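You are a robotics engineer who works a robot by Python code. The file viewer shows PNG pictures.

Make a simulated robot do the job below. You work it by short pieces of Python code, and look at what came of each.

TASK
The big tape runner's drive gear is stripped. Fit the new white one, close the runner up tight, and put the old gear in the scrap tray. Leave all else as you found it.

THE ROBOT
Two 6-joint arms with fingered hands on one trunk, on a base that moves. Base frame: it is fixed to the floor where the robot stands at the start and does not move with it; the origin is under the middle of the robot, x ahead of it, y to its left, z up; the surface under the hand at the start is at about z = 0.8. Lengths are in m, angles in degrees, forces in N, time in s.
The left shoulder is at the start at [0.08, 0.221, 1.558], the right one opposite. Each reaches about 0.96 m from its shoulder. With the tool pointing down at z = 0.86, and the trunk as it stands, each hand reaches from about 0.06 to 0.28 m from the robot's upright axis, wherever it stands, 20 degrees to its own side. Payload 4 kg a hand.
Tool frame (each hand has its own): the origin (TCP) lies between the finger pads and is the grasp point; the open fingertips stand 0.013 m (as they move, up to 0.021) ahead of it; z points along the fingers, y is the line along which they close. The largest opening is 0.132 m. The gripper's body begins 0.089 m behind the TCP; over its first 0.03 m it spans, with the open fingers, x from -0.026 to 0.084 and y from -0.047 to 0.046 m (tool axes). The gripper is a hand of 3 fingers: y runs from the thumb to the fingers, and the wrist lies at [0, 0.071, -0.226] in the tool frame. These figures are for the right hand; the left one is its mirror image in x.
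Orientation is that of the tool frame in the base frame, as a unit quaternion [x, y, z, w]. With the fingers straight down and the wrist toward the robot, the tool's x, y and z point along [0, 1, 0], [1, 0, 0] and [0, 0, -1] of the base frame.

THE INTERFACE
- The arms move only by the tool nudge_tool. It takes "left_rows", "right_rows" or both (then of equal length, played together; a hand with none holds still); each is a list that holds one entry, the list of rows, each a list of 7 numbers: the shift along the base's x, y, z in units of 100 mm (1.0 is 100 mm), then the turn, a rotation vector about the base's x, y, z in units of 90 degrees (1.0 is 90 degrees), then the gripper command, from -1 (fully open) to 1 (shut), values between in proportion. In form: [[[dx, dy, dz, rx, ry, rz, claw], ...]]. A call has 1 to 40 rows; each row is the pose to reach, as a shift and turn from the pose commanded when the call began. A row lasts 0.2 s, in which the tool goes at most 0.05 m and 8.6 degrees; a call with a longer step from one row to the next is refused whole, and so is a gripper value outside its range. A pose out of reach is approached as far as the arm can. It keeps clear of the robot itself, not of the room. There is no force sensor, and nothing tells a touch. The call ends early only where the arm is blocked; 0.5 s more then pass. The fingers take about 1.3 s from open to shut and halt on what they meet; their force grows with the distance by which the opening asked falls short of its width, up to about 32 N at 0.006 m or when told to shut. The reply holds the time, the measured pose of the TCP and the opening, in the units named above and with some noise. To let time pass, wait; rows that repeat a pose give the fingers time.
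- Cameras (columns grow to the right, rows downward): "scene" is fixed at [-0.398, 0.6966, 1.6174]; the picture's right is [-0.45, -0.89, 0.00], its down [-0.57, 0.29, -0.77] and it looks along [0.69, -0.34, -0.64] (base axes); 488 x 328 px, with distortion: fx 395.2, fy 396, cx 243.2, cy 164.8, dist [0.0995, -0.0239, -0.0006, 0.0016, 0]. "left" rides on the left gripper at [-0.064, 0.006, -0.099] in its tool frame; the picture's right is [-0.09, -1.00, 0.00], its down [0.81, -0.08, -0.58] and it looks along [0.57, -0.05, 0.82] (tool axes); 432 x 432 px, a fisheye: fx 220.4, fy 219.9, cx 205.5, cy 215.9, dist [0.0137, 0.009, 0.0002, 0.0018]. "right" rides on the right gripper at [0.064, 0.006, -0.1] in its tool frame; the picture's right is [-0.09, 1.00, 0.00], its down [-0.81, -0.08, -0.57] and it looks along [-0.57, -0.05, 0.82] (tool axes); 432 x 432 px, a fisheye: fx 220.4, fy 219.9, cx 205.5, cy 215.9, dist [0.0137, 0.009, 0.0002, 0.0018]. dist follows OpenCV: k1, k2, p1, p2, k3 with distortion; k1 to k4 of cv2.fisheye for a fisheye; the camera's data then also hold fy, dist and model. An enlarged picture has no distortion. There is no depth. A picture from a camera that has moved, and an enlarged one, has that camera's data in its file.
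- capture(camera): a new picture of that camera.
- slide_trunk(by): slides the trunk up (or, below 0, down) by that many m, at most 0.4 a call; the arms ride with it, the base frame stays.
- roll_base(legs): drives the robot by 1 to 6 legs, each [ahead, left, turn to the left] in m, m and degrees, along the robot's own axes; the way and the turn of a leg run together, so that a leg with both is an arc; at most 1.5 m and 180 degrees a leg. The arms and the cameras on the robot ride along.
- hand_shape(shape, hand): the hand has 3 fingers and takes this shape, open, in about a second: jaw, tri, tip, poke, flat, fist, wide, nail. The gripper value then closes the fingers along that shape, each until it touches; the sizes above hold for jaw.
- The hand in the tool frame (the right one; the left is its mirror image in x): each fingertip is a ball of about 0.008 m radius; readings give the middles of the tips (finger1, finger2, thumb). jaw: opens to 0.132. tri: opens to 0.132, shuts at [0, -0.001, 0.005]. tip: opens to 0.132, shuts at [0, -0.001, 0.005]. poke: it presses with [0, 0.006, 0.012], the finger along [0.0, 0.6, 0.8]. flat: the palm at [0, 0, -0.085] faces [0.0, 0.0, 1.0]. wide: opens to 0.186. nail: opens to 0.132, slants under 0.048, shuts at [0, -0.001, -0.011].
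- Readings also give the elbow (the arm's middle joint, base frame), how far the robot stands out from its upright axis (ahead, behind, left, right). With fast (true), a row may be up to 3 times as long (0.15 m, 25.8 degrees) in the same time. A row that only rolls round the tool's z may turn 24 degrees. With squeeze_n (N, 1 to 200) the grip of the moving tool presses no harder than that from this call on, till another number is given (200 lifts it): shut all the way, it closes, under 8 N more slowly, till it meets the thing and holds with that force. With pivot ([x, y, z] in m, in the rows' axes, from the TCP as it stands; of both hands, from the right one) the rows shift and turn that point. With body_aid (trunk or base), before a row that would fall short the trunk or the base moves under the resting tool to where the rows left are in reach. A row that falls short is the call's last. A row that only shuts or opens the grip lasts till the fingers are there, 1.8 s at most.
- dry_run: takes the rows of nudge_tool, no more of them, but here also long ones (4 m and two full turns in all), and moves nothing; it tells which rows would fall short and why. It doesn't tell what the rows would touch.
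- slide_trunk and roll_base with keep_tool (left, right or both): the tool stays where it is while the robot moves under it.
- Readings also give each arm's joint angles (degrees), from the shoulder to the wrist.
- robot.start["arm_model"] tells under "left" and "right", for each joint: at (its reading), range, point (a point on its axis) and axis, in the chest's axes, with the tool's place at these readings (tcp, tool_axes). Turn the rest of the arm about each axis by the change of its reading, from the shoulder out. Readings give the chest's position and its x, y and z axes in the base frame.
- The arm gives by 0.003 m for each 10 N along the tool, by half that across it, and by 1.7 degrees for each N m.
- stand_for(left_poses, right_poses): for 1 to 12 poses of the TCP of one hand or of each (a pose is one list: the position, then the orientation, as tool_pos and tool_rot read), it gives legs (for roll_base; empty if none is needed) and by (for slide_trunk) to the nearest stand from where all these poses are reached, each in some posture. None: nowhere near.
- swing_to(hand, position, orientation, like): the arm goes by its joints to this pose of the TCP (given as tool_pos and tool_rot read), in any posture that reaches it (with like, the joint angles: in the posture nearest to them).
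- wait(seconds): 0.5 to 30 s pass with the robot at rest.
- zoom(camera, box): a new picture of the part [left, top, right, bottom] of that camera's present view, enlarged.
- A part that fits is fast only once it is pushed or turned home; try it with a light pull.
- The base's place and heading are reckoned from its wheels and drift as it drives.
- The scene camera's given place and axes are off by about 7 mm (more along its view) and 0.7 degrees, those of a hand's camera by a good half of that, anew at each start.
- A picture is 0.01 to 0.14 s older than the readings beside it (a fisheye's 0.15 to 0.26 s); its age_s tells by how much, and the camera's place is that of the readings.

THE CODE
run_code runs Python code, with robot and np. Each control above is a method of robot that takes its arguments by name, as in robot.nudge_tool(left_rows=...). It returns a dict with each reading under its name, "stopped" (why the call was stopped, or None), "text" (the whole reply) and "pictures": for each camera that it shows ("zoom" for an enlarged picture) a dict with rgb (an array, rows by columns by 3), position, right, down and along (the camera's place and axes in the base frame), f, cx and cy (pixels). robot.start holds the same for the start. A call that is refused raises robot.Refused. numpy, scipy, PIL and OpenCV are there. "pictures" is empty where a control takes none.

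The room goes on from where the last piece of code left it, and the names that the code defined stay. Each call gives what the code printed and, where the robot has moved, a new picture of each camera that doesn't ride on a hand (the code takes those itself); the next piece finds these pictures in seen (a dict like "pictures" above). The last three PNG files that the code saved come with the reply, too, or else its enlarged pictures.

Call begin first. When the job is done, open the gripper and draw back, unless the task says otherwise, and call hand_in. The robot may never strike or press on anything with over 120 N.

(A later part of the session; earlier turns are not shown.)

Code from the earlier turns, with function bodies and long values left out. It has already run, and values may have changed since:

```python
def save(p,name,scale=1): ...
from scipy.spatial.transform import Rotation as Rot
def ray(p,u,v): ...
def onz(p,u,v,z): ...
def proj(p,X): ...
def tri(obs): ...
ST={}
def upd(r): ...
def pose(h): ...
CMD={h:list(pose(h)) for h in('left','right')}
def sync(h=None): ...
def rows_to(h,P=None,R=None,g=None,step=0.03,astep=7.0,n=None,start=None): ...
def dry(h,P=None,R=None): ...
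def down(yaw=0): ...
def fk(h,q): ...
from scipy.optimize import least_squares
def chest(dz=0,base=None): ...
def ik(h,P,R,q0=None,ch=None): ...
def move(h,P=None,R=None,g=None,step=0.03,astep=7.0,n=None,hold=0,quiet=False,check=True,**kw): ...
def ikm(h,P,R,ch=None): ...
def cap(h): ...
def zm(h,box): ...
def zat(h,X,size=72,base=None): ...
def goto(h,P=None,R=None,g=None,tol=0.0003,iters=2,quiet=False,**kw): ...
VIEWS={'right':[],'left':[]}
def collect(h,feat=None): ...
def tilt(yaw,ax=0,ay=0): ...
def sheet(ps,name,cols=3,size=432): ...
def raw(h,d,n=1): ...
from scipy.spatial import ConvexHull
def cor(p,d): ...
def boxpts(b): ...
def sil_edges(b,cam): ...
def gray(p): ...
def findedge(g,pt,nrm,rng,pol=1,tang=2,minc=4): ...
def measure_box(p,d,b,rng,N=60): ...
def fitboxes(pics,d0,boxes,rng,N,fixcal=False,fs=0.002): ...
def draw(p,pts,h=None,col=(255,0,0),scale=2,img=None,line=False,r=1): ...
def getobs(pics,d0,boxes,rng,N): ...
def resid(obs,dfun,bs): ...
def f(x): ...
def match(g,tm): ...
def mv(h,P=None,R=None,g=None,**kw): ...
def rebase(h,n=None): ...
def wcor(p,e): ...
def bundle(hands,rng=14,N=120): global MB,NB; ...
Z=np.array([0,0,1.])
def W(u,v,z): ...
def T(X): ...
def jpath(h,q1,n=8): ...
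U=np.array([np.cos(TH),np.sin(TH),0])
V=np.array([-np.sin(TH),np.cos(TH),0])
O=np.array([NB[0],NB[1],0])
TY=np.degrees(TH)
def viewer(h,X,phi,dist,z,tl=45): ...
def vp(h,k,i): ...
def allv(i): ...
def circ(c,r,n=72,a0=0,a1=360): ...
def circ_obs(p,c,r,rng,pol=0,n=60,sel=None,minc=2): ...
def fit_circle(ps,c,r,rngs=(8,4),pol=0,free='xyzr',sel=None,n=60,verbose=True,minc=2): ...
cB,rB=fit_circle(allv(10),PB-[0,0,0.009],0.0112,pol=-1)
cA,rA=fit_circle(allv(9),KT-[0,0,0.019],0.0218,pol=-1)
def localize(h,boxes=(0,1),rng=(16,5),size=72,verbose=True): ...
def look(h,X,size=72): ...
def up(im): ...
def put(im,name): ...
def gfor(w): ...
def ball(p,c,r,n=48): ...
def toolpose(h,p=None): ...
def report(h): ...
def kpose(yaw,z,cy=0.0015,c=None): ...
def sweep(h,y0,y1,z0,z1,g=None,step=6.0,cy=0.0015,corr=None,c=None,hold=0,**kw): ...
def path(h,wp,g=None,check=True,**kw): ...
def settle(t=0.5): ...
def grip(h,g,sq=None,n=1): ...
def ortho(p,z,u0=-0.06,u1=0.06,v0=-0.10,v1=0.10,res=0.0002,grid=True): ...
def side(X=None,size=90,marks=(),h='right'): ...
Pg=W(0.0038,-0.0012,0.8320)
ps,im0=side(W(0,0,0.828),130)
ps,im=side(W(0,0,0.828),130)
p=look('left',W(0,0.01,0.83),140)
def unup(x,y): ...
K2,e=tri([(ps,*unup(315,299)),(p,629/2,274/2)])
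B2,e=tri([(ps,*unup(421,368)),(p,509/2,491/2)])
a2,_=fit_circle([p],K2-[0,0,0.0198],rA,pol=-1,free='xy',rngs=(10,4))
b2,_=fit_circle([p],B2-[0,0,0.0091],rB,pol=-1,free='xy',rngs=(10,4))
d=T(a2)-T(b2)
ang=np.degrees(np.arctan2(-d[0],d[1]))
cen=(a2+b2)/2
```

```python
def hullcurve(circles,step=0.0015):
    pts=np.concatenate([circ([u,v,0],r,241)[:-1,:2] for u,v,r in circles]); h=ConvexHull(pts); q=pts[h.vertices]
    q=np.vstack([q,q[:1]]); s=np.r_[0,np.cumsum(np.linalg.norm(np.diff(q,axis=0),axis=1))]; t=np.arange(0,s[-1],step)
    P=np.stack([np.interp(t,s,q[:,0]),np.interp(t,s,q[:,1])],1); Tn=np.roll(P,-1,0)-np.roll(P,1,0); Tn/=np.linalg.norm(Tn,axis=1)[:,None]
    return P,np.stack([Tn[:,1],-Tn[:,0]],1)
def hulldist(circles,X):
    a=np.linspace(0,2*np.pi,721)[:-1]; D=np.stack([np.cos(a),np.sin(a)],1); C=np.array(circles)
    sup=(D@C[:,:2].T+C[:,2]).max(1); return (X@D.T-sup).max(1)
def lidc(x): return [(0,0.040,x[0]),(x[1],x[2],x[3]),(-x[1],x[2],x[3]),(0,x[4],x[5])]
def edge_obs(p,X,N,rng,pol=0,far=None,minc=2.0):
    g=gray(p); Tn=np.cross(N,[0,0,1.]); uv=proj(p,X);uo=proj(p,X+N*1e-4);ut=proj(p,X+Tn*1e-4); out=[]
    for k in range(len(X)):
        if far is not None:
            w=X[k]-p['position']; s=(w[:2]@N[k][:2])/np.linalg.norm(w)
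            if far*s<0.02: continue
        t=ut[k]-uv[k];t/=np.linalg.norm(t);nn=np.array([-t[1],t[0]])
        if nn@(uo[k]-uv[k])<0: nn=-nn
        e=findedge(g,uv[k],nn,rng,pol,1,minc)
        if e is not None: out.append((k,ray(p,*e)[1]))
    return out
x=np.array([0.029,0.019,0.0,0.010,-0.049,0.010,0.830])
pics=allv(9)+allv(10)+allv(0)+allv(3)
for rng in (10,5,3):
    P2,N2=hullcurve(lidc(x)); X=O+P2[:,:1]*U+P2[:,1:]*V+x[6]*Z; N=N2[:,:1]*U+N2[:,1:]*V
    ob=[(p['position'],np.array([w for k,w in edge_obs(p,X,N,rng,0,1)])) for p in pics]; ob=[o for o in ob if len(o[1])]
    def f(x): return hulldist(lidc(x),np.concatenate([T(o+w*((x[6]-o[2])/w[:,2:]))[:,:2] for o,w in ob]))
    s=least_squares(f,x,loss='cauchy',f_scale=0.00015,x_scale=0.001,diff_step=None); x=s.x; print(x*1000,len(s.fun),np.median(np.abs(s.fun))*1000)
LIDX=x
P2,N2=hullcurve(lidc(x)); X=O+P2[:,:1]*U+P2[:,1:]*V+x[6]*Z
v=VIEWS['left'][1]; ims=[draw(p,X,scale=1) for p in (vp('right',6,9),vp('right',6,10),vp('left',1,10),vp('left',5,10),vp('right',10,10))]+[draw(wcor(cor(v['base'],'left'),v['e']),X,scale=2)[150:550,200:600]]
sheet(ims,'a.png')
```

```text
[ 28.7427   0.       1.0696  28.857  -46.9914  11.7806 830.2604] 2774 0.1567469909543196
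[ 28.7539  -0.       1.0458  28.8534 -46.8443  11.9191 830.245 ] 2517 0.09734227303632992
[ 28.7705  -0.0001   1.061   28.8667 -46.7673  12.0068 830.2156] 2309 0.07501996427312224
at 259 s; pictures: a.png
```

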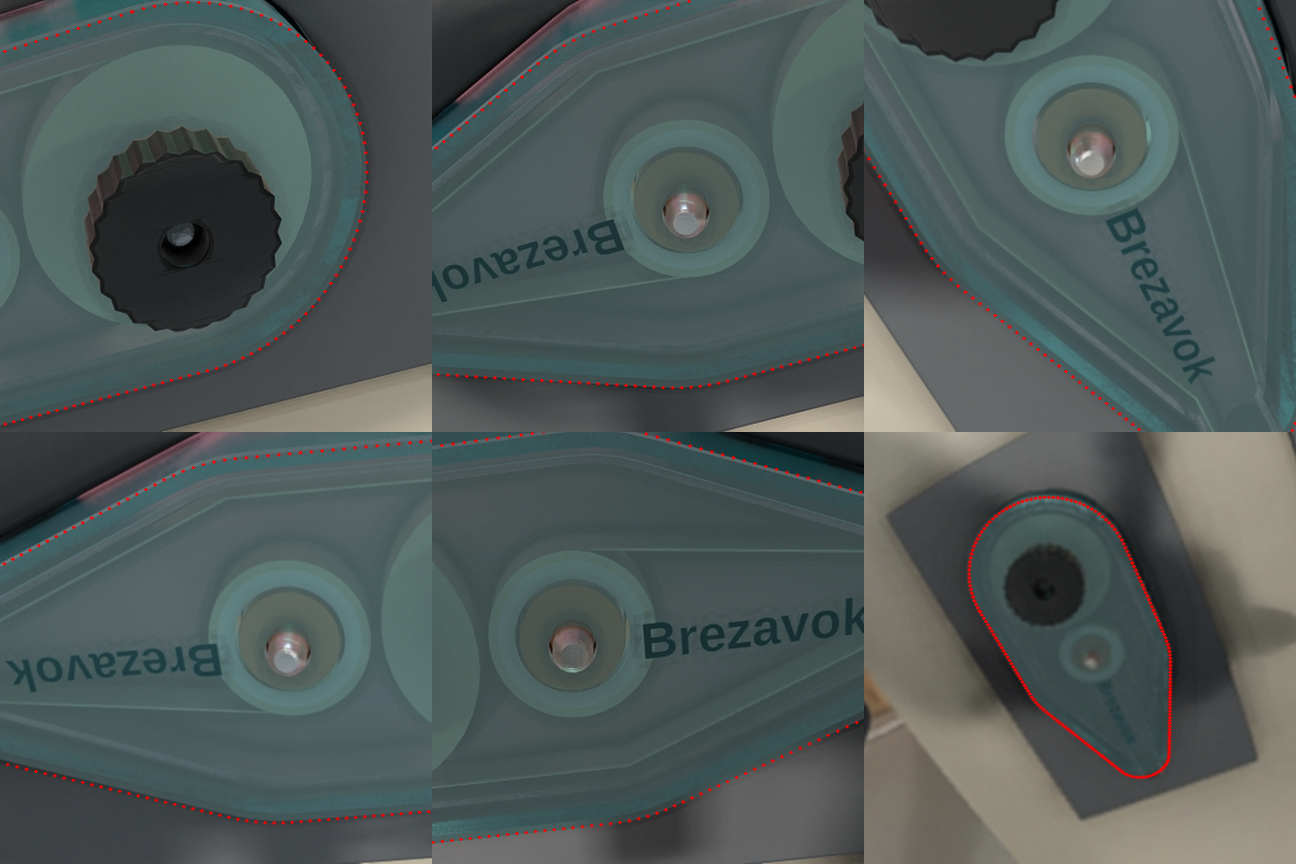

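```python
TA=np.stack([U,V,Z],1)
def curve_hull(circles,z,step=0.0015):
    P2,N2=hullcurve(circles,step); return np.c_[P2,np.full(len(P2),z)],np.c_[N2,np.zeros(len(P2))]
def curve_circ(u,v,z,r,n=48):
    a=np.linspace(0,2*np.pi,n+1)[:-1]; N=np.stack([np.cos(a),np.sin(a),0*a],1); return np.array([u,v,z])+r*N,N
def place(Xm,x,ref):  # model (table coords) -> world; x = shift(3), rotvec(3) in table axes about ref
    return O+(Rot.from_rotvec(x[3:]).apply(Xm-ref)+ref+x[:3])@TA.T
def placev(Nm,x): return Rot.from_rotvec(x[3:]).apply(Nm)@TA.T
def fitpose(pics,model,x0,ref,rngs=(12,6,3),free=(0,1,2,3,4,5),verbose=True,minc=2.0):
    x=np.array(x0,float); free=list(free)
    for rng in rngs:
        Xs=[];Ts=[];Os=[];Ws=[]
        for p in pics:
            for (Xm,Nm),pol,far in model:
                for k,w in edge_obs(p,place(Xm,x,ref),placev(Nm,x),rng,pol,far,minc):
                    Xs.append(Xm[k]);Ts.append(np.cross(Nm[k],[0,0,1.]));Os.append(p['position']);Ws.append(w)
        Xs,Ts,Os,Ws=map(np.array,(Xs,Ts,Os,Ws))
        def f(y):
            xx=x.copy();xx[free]=y; n=np.cross(placev(Ts,xx),Ws); n/=np.linalg.norm(n,axis=1)[:,None]
            return ((place(Xs,xx,ref)-Os)*n).sum(1)
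        s=least_squares(f,x[free],loss='cauchy',f_scale=0.00012*rng/3,x_scale=np.array([.001]*3+[.03]*3)[free]); x[free]=s.x
    if verbose: print('pose shift mm',(x[:3]*1000).round(2),'rot deg',np.degrees(x[3:]).round(2),'n',len(s.fun),'med',(np.median(np.abs(s.fun))*1000).round(3))
    return x
def overlay(p,model,x,ref,scale=2,flip=False):
    im=None
    for (Xm,Nm),pol,far in model: im=draw(p,place(Xm,x,ref),img=im,scale=scale)
    return up(im) if flip else im
LID=[(curve_hull(lidc(LIDX),LIDX[6]),0,1)]
RUN=LID+[(curve_circ(0,0.040,0.825,0.0221),-1,None)]
REF=np.array([0,0.040,0.830])
xr=fitpose([p,ps],RUN,[0.0172,0.0042,0.005,0,0,np.radians(-13.6)],REF)
sheet([overlay(p,RUN,xr,REF),overlay(ps,RUN,xr,REF,flip=True)],'a.png',2,700)
```

```text
pose shift mm [17.22  4.08  4.72] rot deg [  0.16  -0.06 -14.2 ] n 268 med 0.084
at 259 s; pictures: a.png
```

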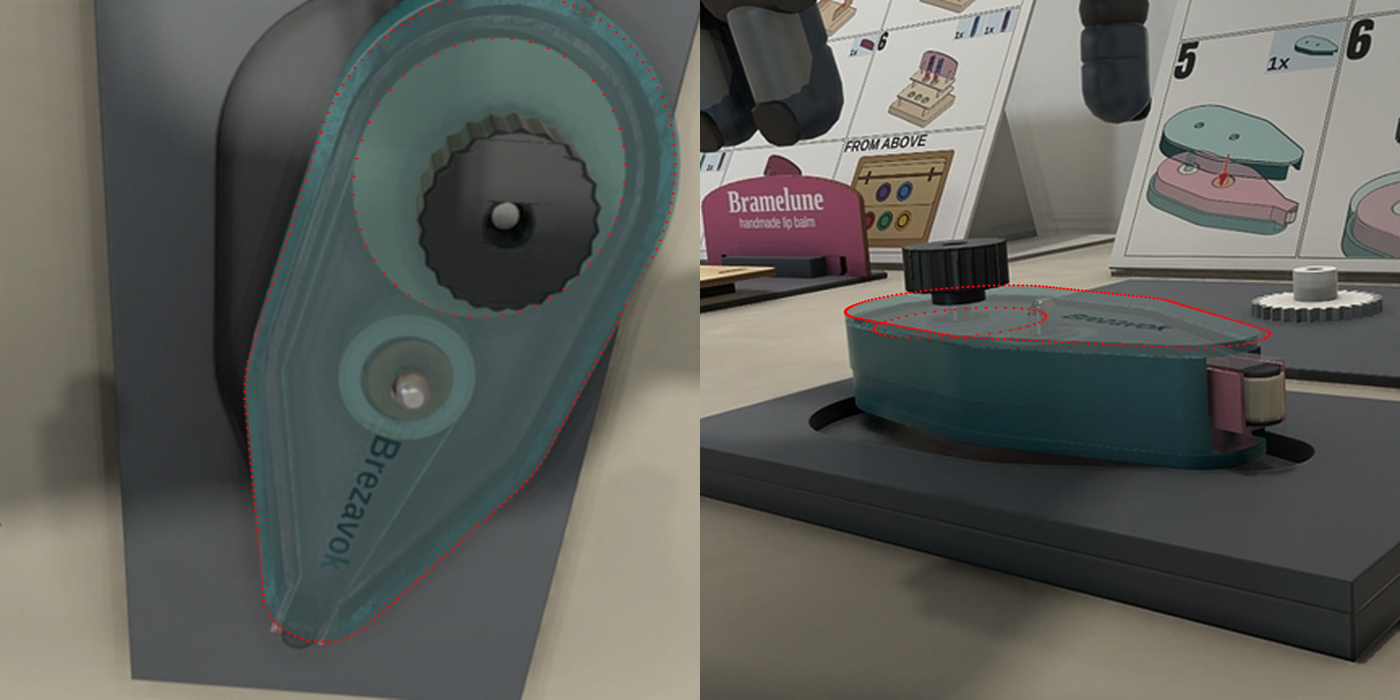

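```python
Pg=place(np.array([[0,0.020,0.830]]),xr,REF)[0]; Pg[2]=0.8300; Rg=down(TY+180+np.degrees(xr[5]))
mv('left',Pg+[0,0,0.035],Rg,g=gfor(0.08));settle()
mv('left',Pg,Rg,step=0.008);settle()
localize('left');P,R=report('left')
ims=[];ims2=[]
for w in (0.066,0.060,0.056,0.052):
    grip('left',gfor(w),10);settle()
    p=look('left',Pg-[0,0,0.005],200); im=None
    for t in P+R.apply(np.array(ST['left_fingertips'])): im=draw(p,ball(p,t,0.008),img=im,line=True)
    ims.append(im); ims2.append(side(Pg,110)[1])
sheet(ims,'a.png',2,700);sheet(ims2,'b.png',2,600)
```

```text
left at [ 0.4628 -0.0983  0.8662] err mm [1.  0.4 1.2] rot err [ 0.26 -0.23  0.21] w 0.0748 t 260.0
left at [ 0.4615 -0.0987  0.8316] err mm [-0.3  0.   1.6] rot err [ 0.18 -0.31  0.21] w 0.0793 t 261.9
loc left edges 10 e [ 0.7   0.08  1.48  1.11 -1.35  0.74] med mrad 0.13
left seen uvz [ 12.29  24.67 831.38] seen-cmd mm (uvz) [-0.03 -0.02  1.38] rot [ 0.17 -0.24  0.29]
left grip 0.0649 [[-0.0127, 0.0406, 0.0047], [0.0119, 0.0397, 0.0045], [0.0002, -0.0422, 0.004]] None
left grip 0.0596 [[-0.0122, 0.0374, 0.0055], [0.0115, 0.038, 0.0052], [-0.0007, -0.039, 0.0038]] None
left grip 0.0511 [[-0.0118, 0.0344, 0.0045], [0.012, 0.0346, 0.005], [0.0002, -0.0328, 0.0037]] None
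left grip 0.0507 [[-0.0113, 0.0341, 0.0045], [0.0122, 0.0327, 0.0056], [0.0004, -0.0359, 0.0035]] None
at 268 s; pictures: scene, a.png, b.png
```

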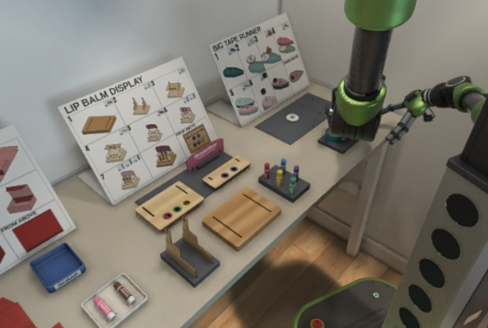

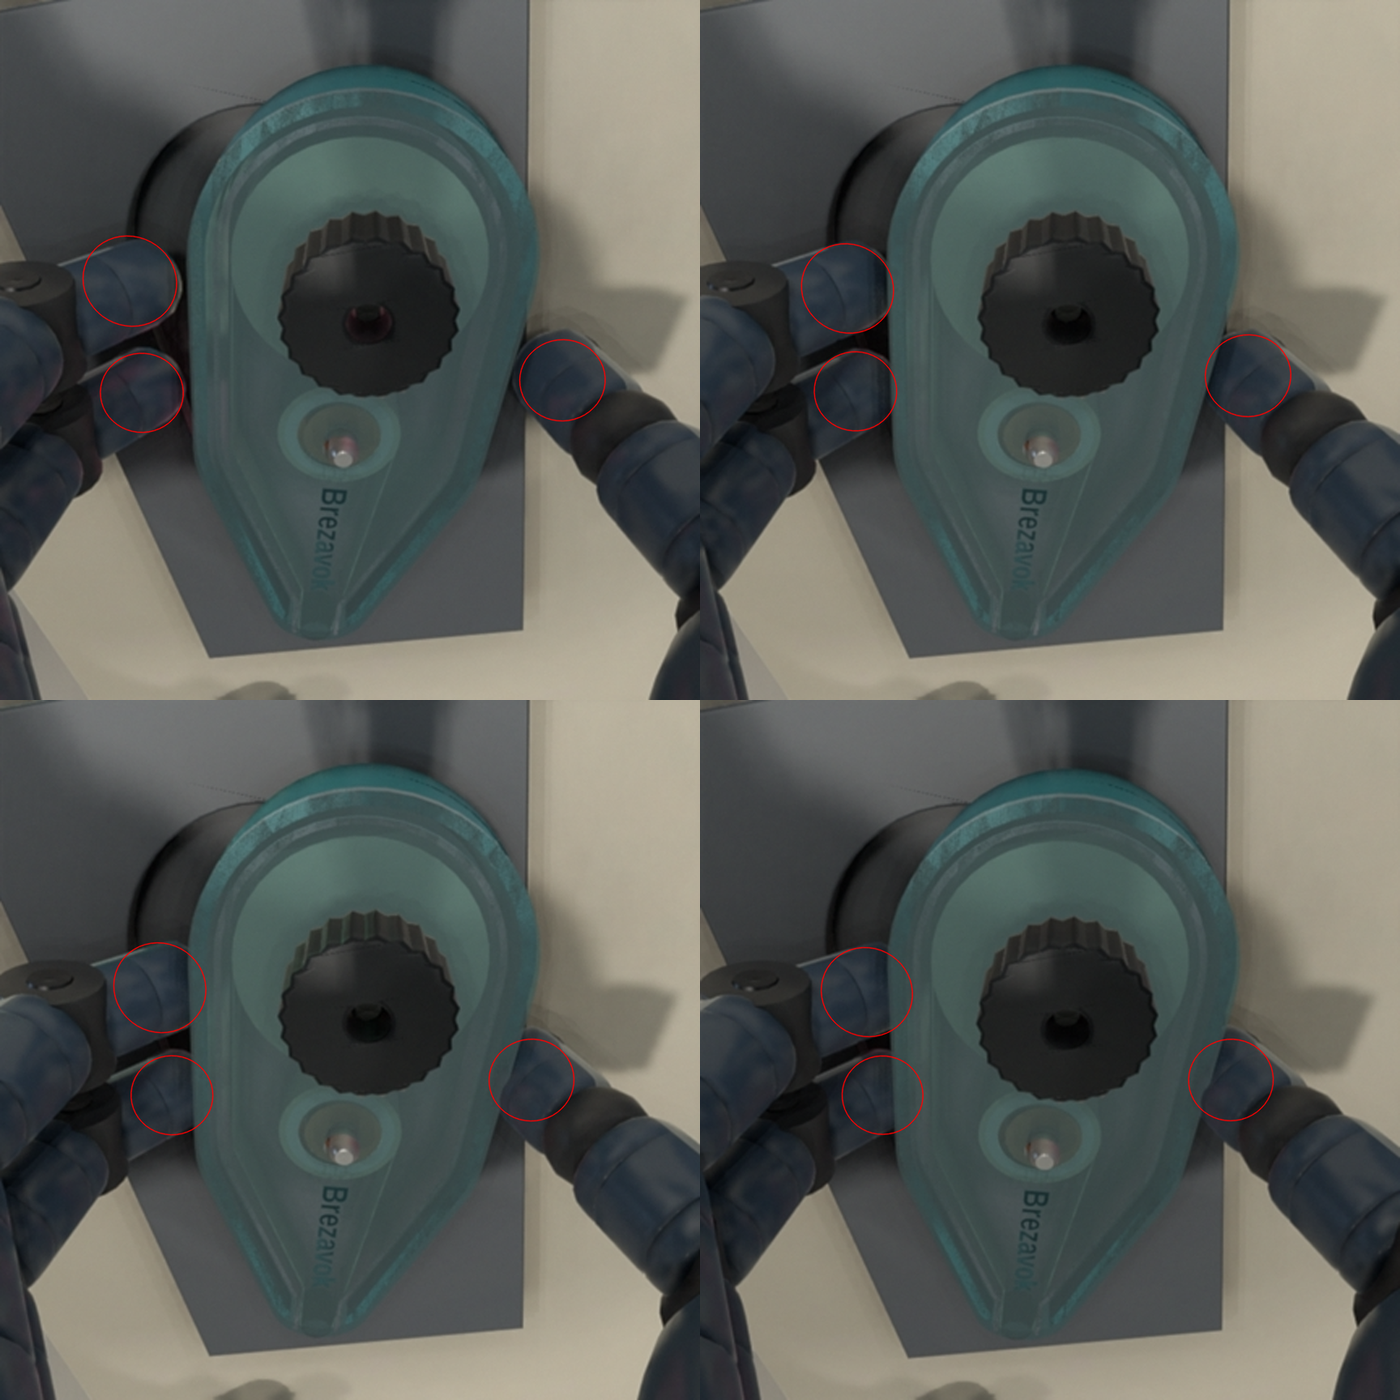

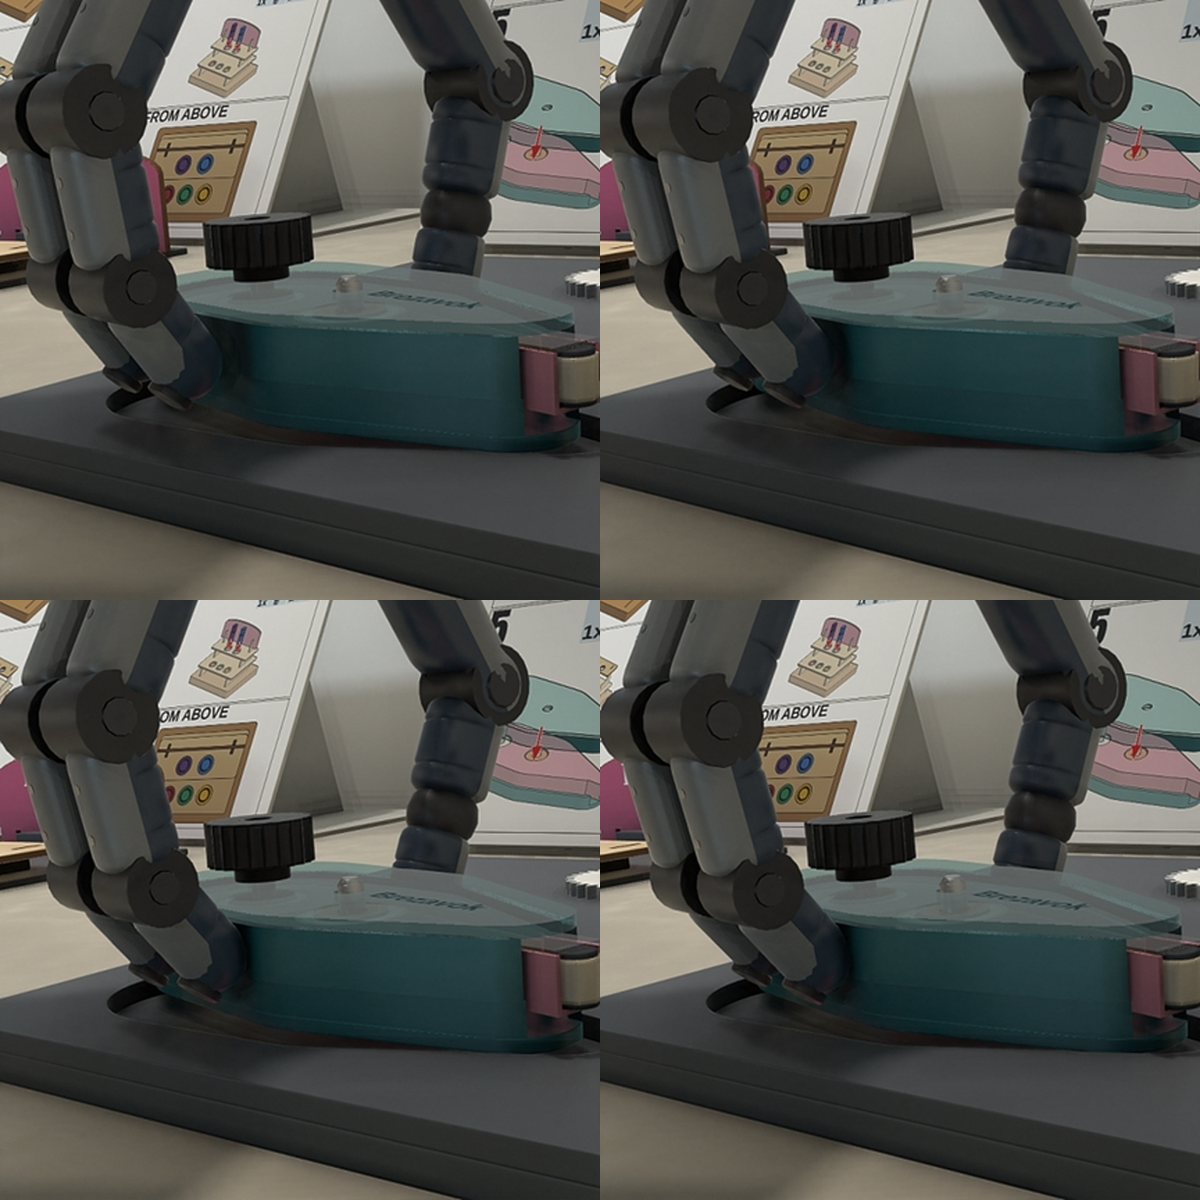

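```python
def runpose(x0,model=None,ref=None,hs=('left','right'),X=None,rngs=(12,6,3),sizes=dict(left=170,right=110),free=(0,1,2,3,4,5),loc=True):
    model=RUN if model is None else model; ref=REF if ref is None else ref
    X=place(np.array([[0,0.015,0.830]]),np.array(x0),ref)[0] if X is None else X
    ps=[]
    for h in hs:
        if loc: localize(h,verbose=False)
        ps.append(look(h,X,sizes[h]))
    x=fitpose(ps,model,x0,ref,rngs,free)
    return x,ps
x,ps=runpose(xr); ims=[]
for k in range(3):
    mv('left',CMD['left'][0]+[0,0,0.002],step=0.001);settle()
    x,ps=runpose(x+[0,0,0.0015,0,0,0]); report('left'); print(ST['left_grip_width'],ST['left_fingertips']); ims.append(overlay(ps[1],RUN,x,REF,flip=True))
settle(2);x,ps=runpose(x);ims.append(overlay(ps[1],RUN,x,REF,flip=True))
sheet(ims,'a.png',2,600)
```

```text
pose shift mm [17.1   3.53  4.19] rot deg [  2.86  -2.84 -14.84] n 182 med 0.102
left at [ 0.462  -0.0988  0.8316] err mm [ 0.2 -0.1 -0.4] rot err [ 0.18 -0.31  0.21] w 0.051 t 268.7
pose shift mm [17.04  3.53  4.67] rot deg [  4.55  -2.11 -13.49] n 180 med 0.199
left seen uvz [ 11.98  24.52 832.59] seen-cmd mm (uvz) [-0.34 -0.17  0.59] rot [ 0.14 -0.22  0.33]
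0.0504 [[-0.0113, 0.0341, 0.0045], [0.0118, 0.0339, 0.0057], [0.0004, -0.0359, 0.0035]]
left at [ 0.4621 -0.0981  0.8365] err mm [0.3 0.6 2.5] rot err [ 0.18 -0.31  0.21] w 0.0534 t 270.2
pose shift mm [16.77  3.54  7.1 ] rot deg [  5.51  -1.16 -12.5 ] n 161 med 0.172
left seen uvz [ 12.24  24.34 835.93] seen-cmd mm (uvz) [-0.08 -0.36  1.93] rot [ 0.13 -0.24  0.32]
0.0501 [[-0.0124, 0.0333, 0.0052], [0.0128, 0.0327, 0.0048], [-0.0001, -0.0341, 0.0044]]
left at [ 0.4618 -0.0996  0.8373] err mm [-0.  -0.9  1.3] rot err [ 0.18 -0.31  0.21] w 0.0507 t 271.9
pose shift mm [14.37  2.75  9.12] rot deg [  5.39  -7.79 -13.34] n 133 med 0.239
left seen uvz [ 12.29  22.8  841.82] seen-cmd mm (uvz) [-0.02 -1.89  5.82] rot [-0.08 -0.17  0.43]
0.0534 [[-0.0127, 0.034, 0.0048], [0.0125, 0.034, 0.0043], [0.0, -0.0353, 0.0045]]
pose shift mm [13.56  2.66  8.25] rot deg [  3.09 -13.65 -14.59] n 126 med 0.225
at 283 s; pictures: scene, a.png
```

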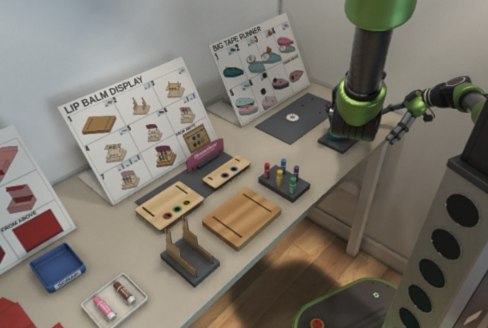

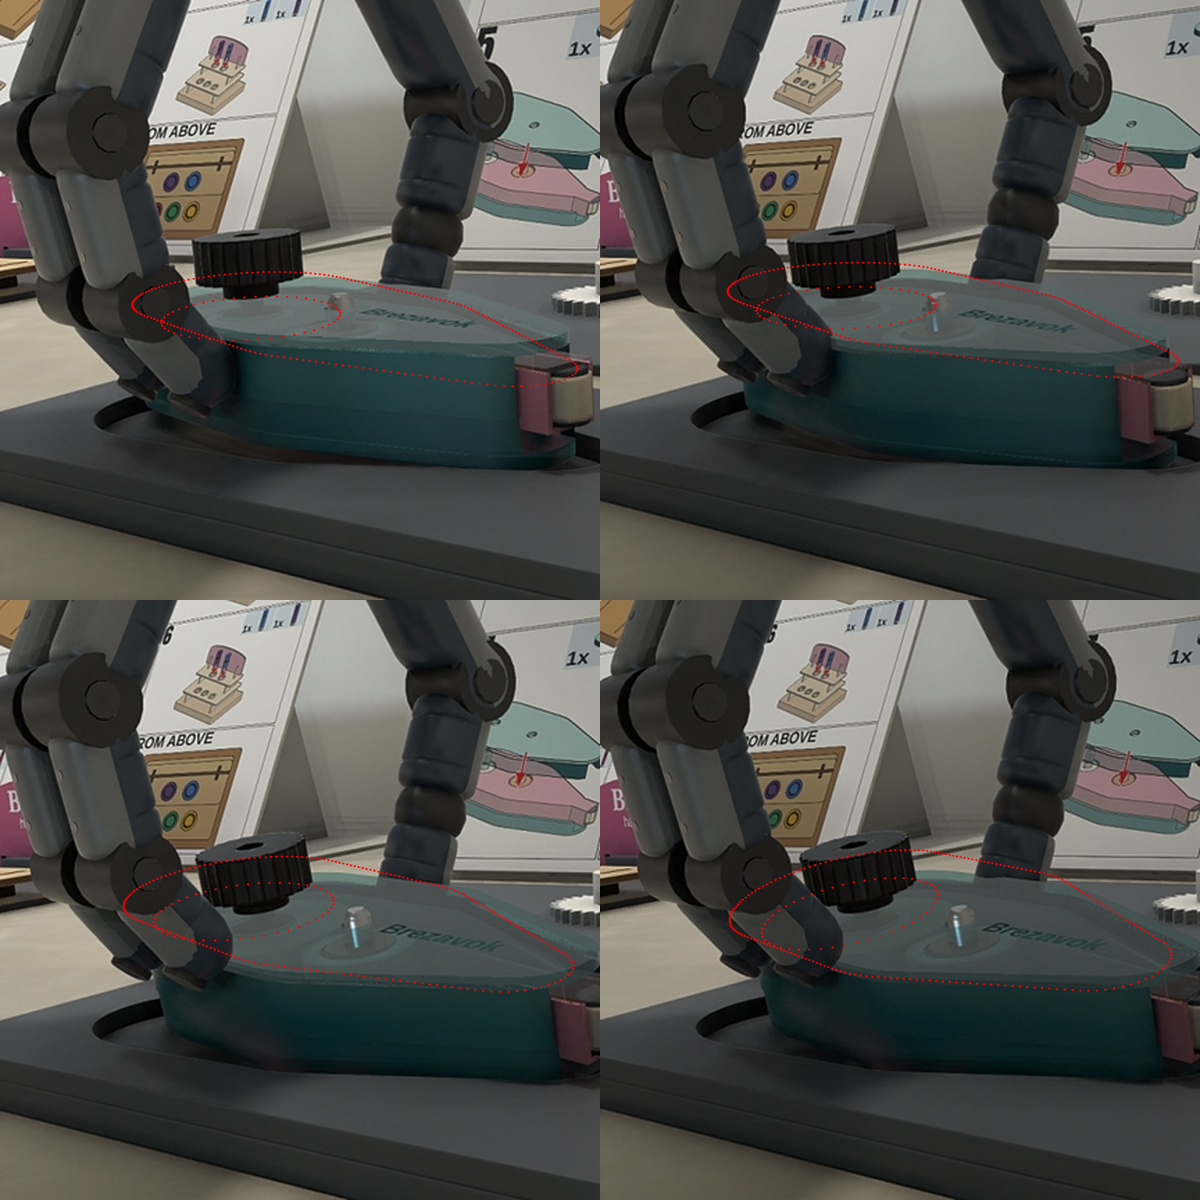

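```python
grip('left',gfor(0.062));settle(0.5);grip('left',gfor(0.08));settle(1)
x,ps=runpose(xr,rngs=(20,10,5,3));report('left')
sheet([overlay(ps[0],RUN,x,REF),overlay(ps[1],RUN,x,REF,flip=True)],'a.png',2,700)
```

```text
left grip 0.061 [[-0.012, 0.0378, 0.004], [0.0128, 0.0377, 0.005], [0.0005, -0.0391, 0.0037]] None
left grip 0.0783 [[-0.0121, 0.0462, 0.0047], [0.012, 0.0471, 0.0052], [-0.0001, -0.049, 0.0048]] None
pose shift mm [15.    1.65  8.18] rot deg [  5.65 -11.53 -13.09] n 194 med 0.237
left seen uvz [ 11.98  24.39 836.91] seen-cmd mm (uvz) [-0.34 -0.3   0.91] rot [ 0.16 -0.22  0.31]
at 289 s; pictures: scene, a.png
```

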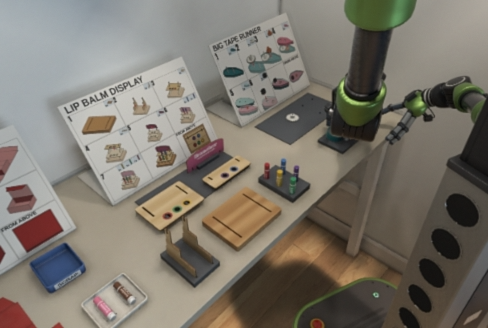

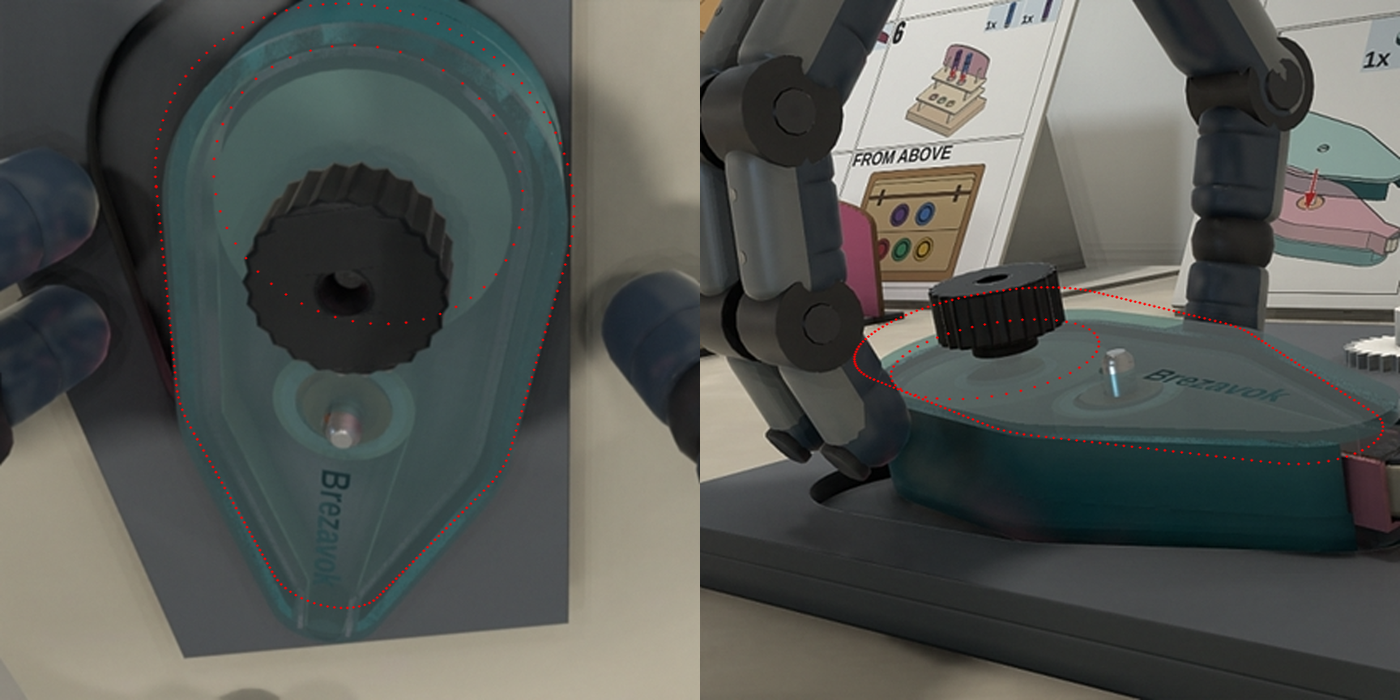

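```python
s7=432/700
K2,e=tri([(ps[0],345*s7,292*s7),(ps[1],431-(993-700)*s7,431-277*s7)]);print(T(K2),e)
B2,e=tri([(ps[0],341*s7,438*s7),(ps[1],431-(1117-700)*s7,431-351*s7)]);print(T(B2),e)
def init_from(K2,B2,roll):
    def f(y):
        x=np.r_[y[:4],np.radians(roll),y[4]]
        return (place(np.array([[0,0.04,0.8448],[0,0.0035,0.8322]]),x,REF)-np.array([K2,B2])).ravel()*1000
    y=least_squares(f,np.zeros(5)).x; return np.r_[y[:4],np.radians(roll),y[4]]
RUN=LID+[(curve_circ(0,0.040,0.825,0.0221),-1,None),(curve_circ(0,0.040,0.8448,0.0131,36),1,1),(curve_circ(0,0.0035,0.8245,0.0118,30),-1,None)]
x=fitpose(ps,RUN,init_from(K2,B2,-10),REF,rngs=(8,5,3))
sheet([overlay(ps[0],RUN,x,REF),overlay(ps[1],RUN,x,REF,flip=True)],'a.png',2,700)
```

```text
[0.0129 0.0376 0.8503] [np.float64(1.4442547098373097e-05), np.float64(1.4442547098355316e-05)]
[0.0067 0.0021 0.8374] [np.float64(2.497679237256948e-05), np.float64(2.4976792372587645e-05)]
pose shift mm [14.8  -2.34  5.53] rot deg [  0.97  -8.13 -12.99] n 294 med 0.104
at 289 s; pictures: a.png
```

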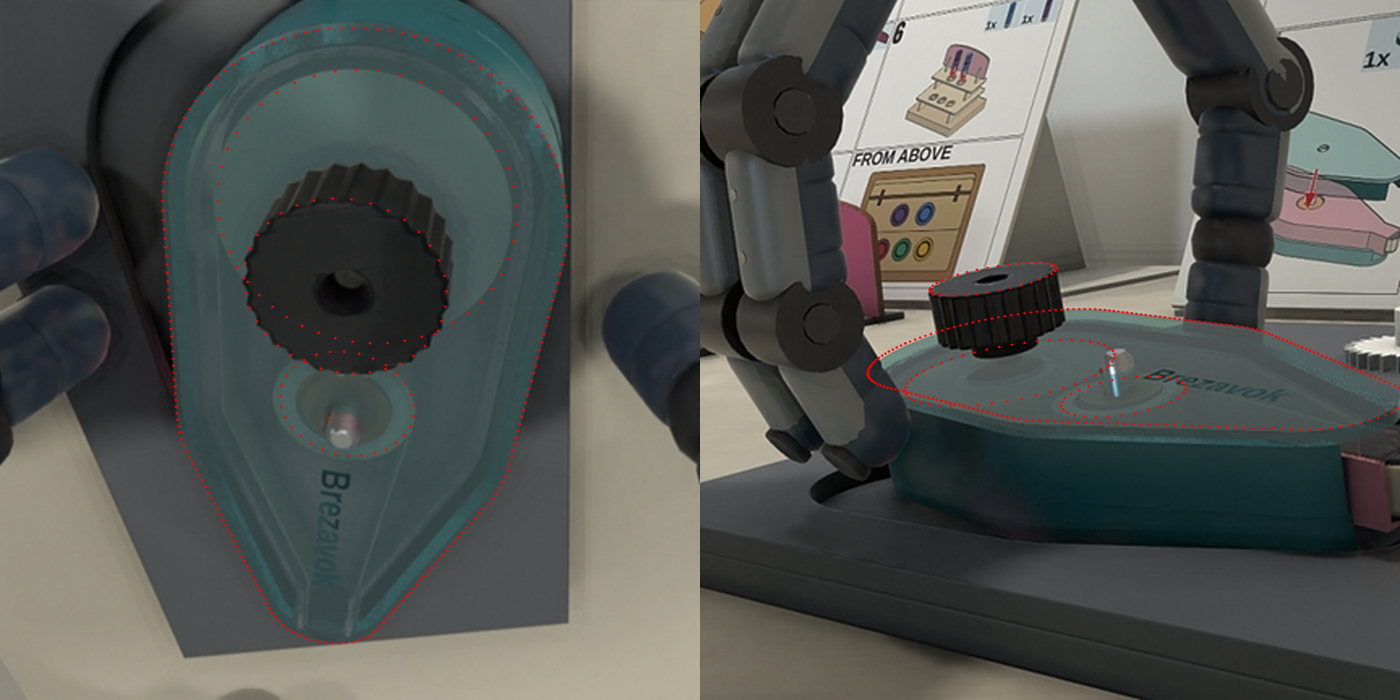

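```python
def handfor(x,vloc,zloc,ref=None,yaw=180):
    ref=REF if ref is None else ref
    P=place(np.array([[0,vloc,zloc]]),x,ref)[0]; Rw=Rot.from_matrix(TA)*Rot.from_rotvec(x[3:])*Rot.from_matrix(TA).inv()
    return P,Rw*down(TY+yaw)
def inhand(x,h='left',ref=None):
    ref=REF if ref is None else ref
    P,R=toolpose(h); c=place(np.array([ref]),x,ref)[0]; Rw=Rot.from_matrix(TA)*Rot.from_rotvec(x[3:])*Rot.from_matrix(TA).inv()
    print('  in hand: ref',(R.inv().apply(c-P)*1000).round(2),'rot',np.degrees((R.inv()*Rw*down(TY+180)).as_rotvec()).round(2),'hand err',((P-CMD[h][0])@TA*1000).round(1),'w',ST[h+'_grip_width'],'t',ST['clock'])
Pg,Rg=handfor(x,0.020,0.8255)
mv('left',Pg,Rg,g=gfor(0.07),step=0.003,astep=2);settle()
x,ps=runpose(x,rngs=(6,3));inhand(x)
grip('left',1,3); ims=[]
for k in range(4):
    settle(1);x,ps=runpose(x,rngs=(10,5,3));inhand(x);print(ST['left_fingertips']);ims.append(overlay(ps[1],RUN,x,REF,flip=True))
sheet([ims[0],ims[-1],overlay(ps[0],RUN,x,REF)],'a.png',2,700)
```

```text
left at [ 0.4614 -0.1061  0.8317] err mm [-1.5 -0.8  1.3] rot err [0.01 0.18 0.01] w 0.0687 t 290.8
pose shift mm [14.7  -2.08  5.25] rot deg [  0.7   -8.54 -12.93] n 280 med 0.124
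  in hand: ref [-20.64   0.3   -1.97] rot [ 0.63  0.23 -0.1 ] hand err [-0.3 -0.4  2.2] w 0.069 t 291.3
left grip 0.0509 [[-0.0118, 0.0324, 0.0049], [0.0124, 0.0334, 0.0056], [-0.0002, -0.0329, 0.0023]] None
pose shift mm [15.01 -1.8   5.15] rot deg [  0.64  -8.76 -12.95] n 243 med 0.108
  in hand: ref [-21.14  -0.15  -1.61] rot [0.65 0.3  0.01] hand err [-0.6 -0.5  2.4] w 0.0513 t 293.9
[[-0.0125, 0.0342, 0.0048], [0.0122, 0.0346, 0.0052], [0.0001, -0.034, 0.0039]]
pose shift mm [15.01 -2.32  5.1 ] rot deg [  0.92  -9.55 -12.44] n 234 med 0.061
  in hand: ref [-19.98  -0.52  -3.09] rot [ 1.58 -0.15 -0.59] hand err [-0.5  0.2  0.9] w 0.0513 t 294.9
[[-0.0125, 0.0342, 0.0048], [0.0122, 0.0343, 0.0056], [0.0001, -0.034, 0.0039]]
pose shift mm [15.78 -2.6   5.31] rot deg [  0.76  -8.6  -13.45] n 245 med 0.148
  in hand: ref [-20.23  -1.4   -1.97] rot [0.57 0.2  0.46] hand err [-0.8 -0.2  2.1] w 0.0525 t 298.2
[[-0.0125, 0.0342, 0.0048], [0.0119, 0.0331, 0.005], [0.0002, -0.0362, 0.0041]]
pose shift mm [15.34 -1.8   5.03] rot deg [  0.51  -9.07 -13.04] n 245 med 0.098
  in hand: ref [-20.31  -1.    -2.08] rot [0.9  0.61 0.06] hand err [-0.8  0.5  1.7] w 0.0508 t 299.7
[[-0.0119, 0.0329, 0.0045], [0.0119, 0.0321, 0.0048], [0.0, -0.0349, 0.0042]]
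at 300 s; pictures: scene, a.png
```

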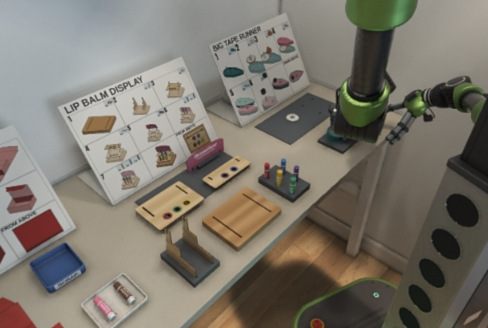

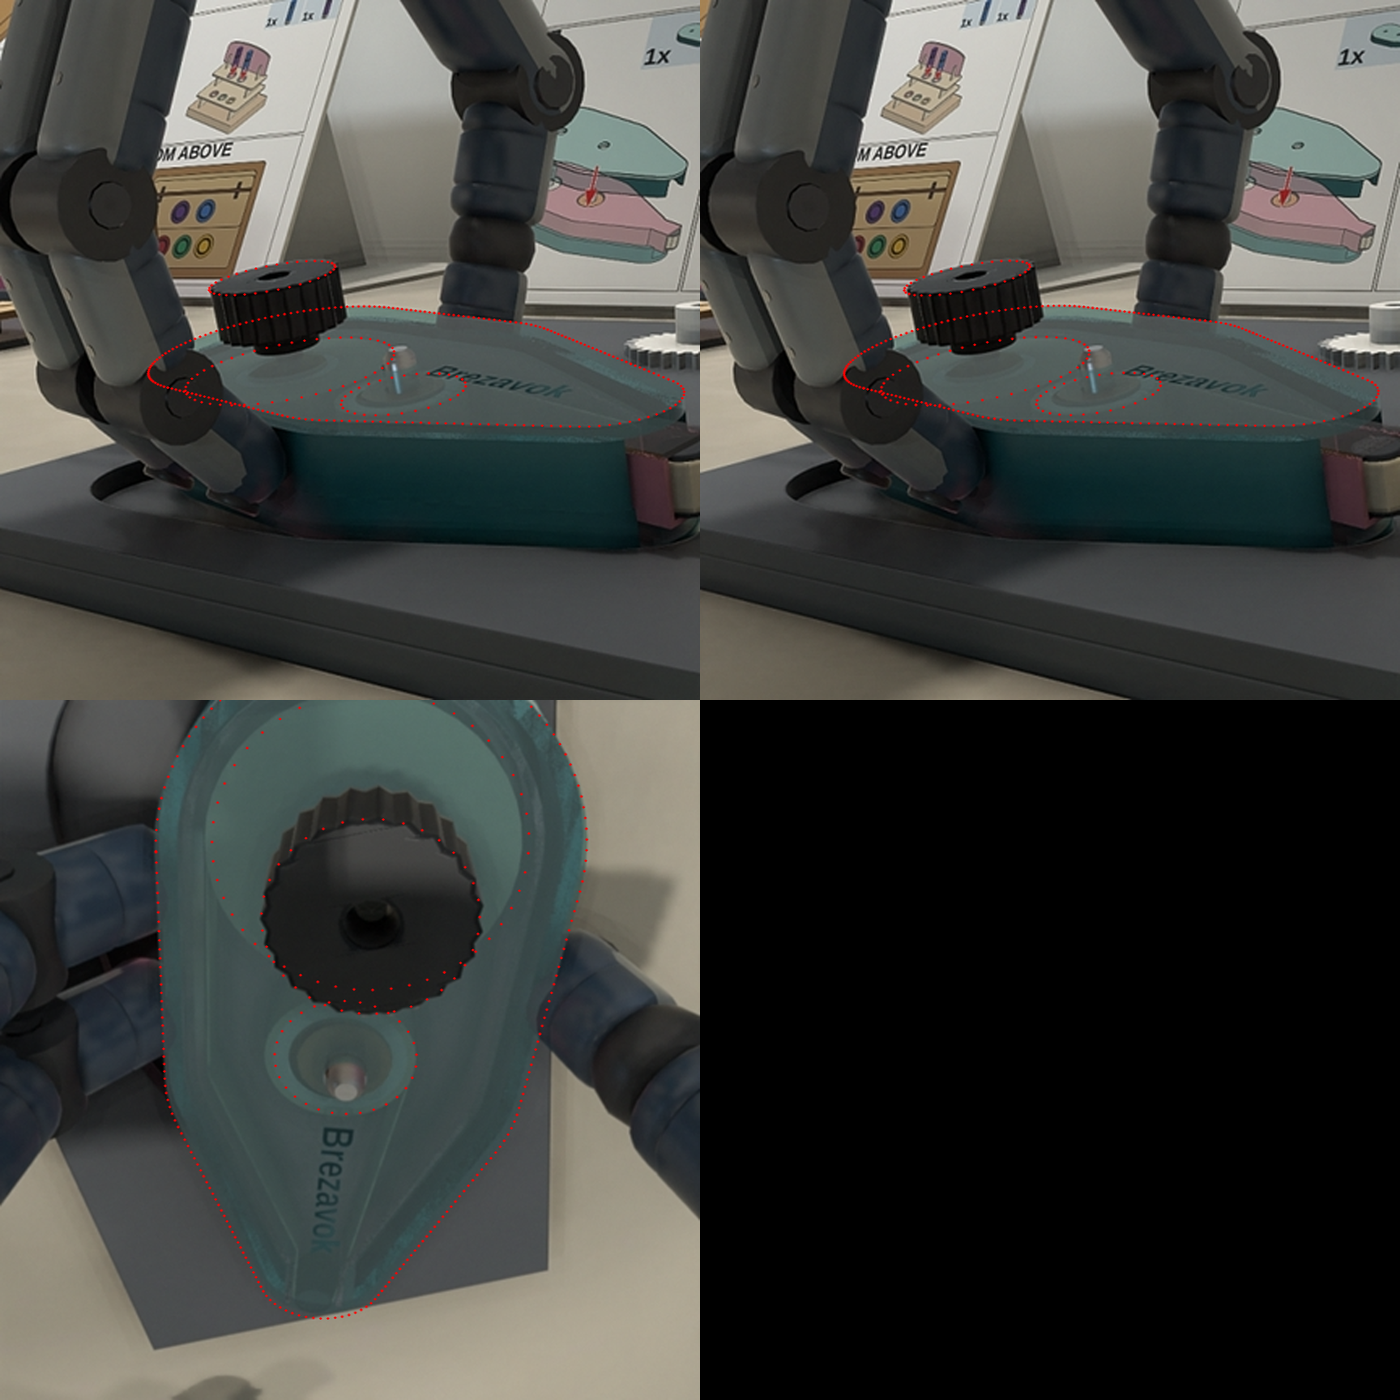

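```python
grip('left',1,25); ims=[]
for k in range(2):
    settle(0.5);x,ps=runpose(x,rngs=(10,5,3));inhand(x);print(ST['left_fingertips']);ims.append(side(place(np.array([[0,0.015,0.830]]),xr,REF)[0],110)[1])
mv('left',CMD['left'][0]+[0,0,0.003],step=0.001);settle()
x,ps=runpose(x+[0,0,0.001,0,0,0],rngs=(12,6,3));inhand(x);print(ST['left_fingertips'])
sheet([ims[0],ims[-1],overlay(ps[1],RUN,x,REF,flip=True),overlay(ps[0],RUN,x,REF)],'a.png',2,700)
```

```text
left grip 0.0518 [[-0.0124, 0.0341, 0.005], [0.012, 0.0331, 0.0054], [-0.0002, -0.0343, 0.0034]] None
pose shift mm [15.36 -0.66  4.84] rot deg [  0.67  -9.08 -12.26] n 241 med 0.113
  in hand: ref [-20.26   0.25  -1.55] rot [ 1.01  0.43 -0.62] hand err [0.4 1.4 2.2] w 0.0493 t 301.4
[[-0.0117, 0.0328, 0.0048], [0.0124, 0.0316, 0.0049], [-0.0009, -0.032, 0.0032]]
pose shift mm [14.71 -1.99  5.35] rot deg [  0.78  -8.06 -12.33] n 241 med 0.173
  in hand: ref [-20.21   0.16  -2.35] rot [ 0.09  0.17 -0.59] hand err [-0.3  0.1  2. ] w 0.049 t 308.1
[[-0.0117, 0.0328, 0.0048], [0.0124, 0.0316, 0.0049], [-0.0009, -0.032, 0.0032]]
left at [ 0.4628 -0.1048  0.8338] err mm [-0.1  0.5  0.4] rot err [ 0.18  0.19 -0.05] w 0.049 t 314.8
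pose shift mm [14.4  -2.13  5.8 ] rot deg [  0.71  -8.87 -12.96] n 228 med 0.171
  in hand: ref [-20.14   0.2   -0.67] rot [0.91 0.3  0.02] hand err [-0.7  0.   1.1] w 0.0494 t 315.3
[[-0.0122, 0.0337, 0.0052], [0.0117, 0.0328, 0.0045], [-0.0009, -0.032, 0.0032]]
at 321 s; pictures: scene, a.png
```

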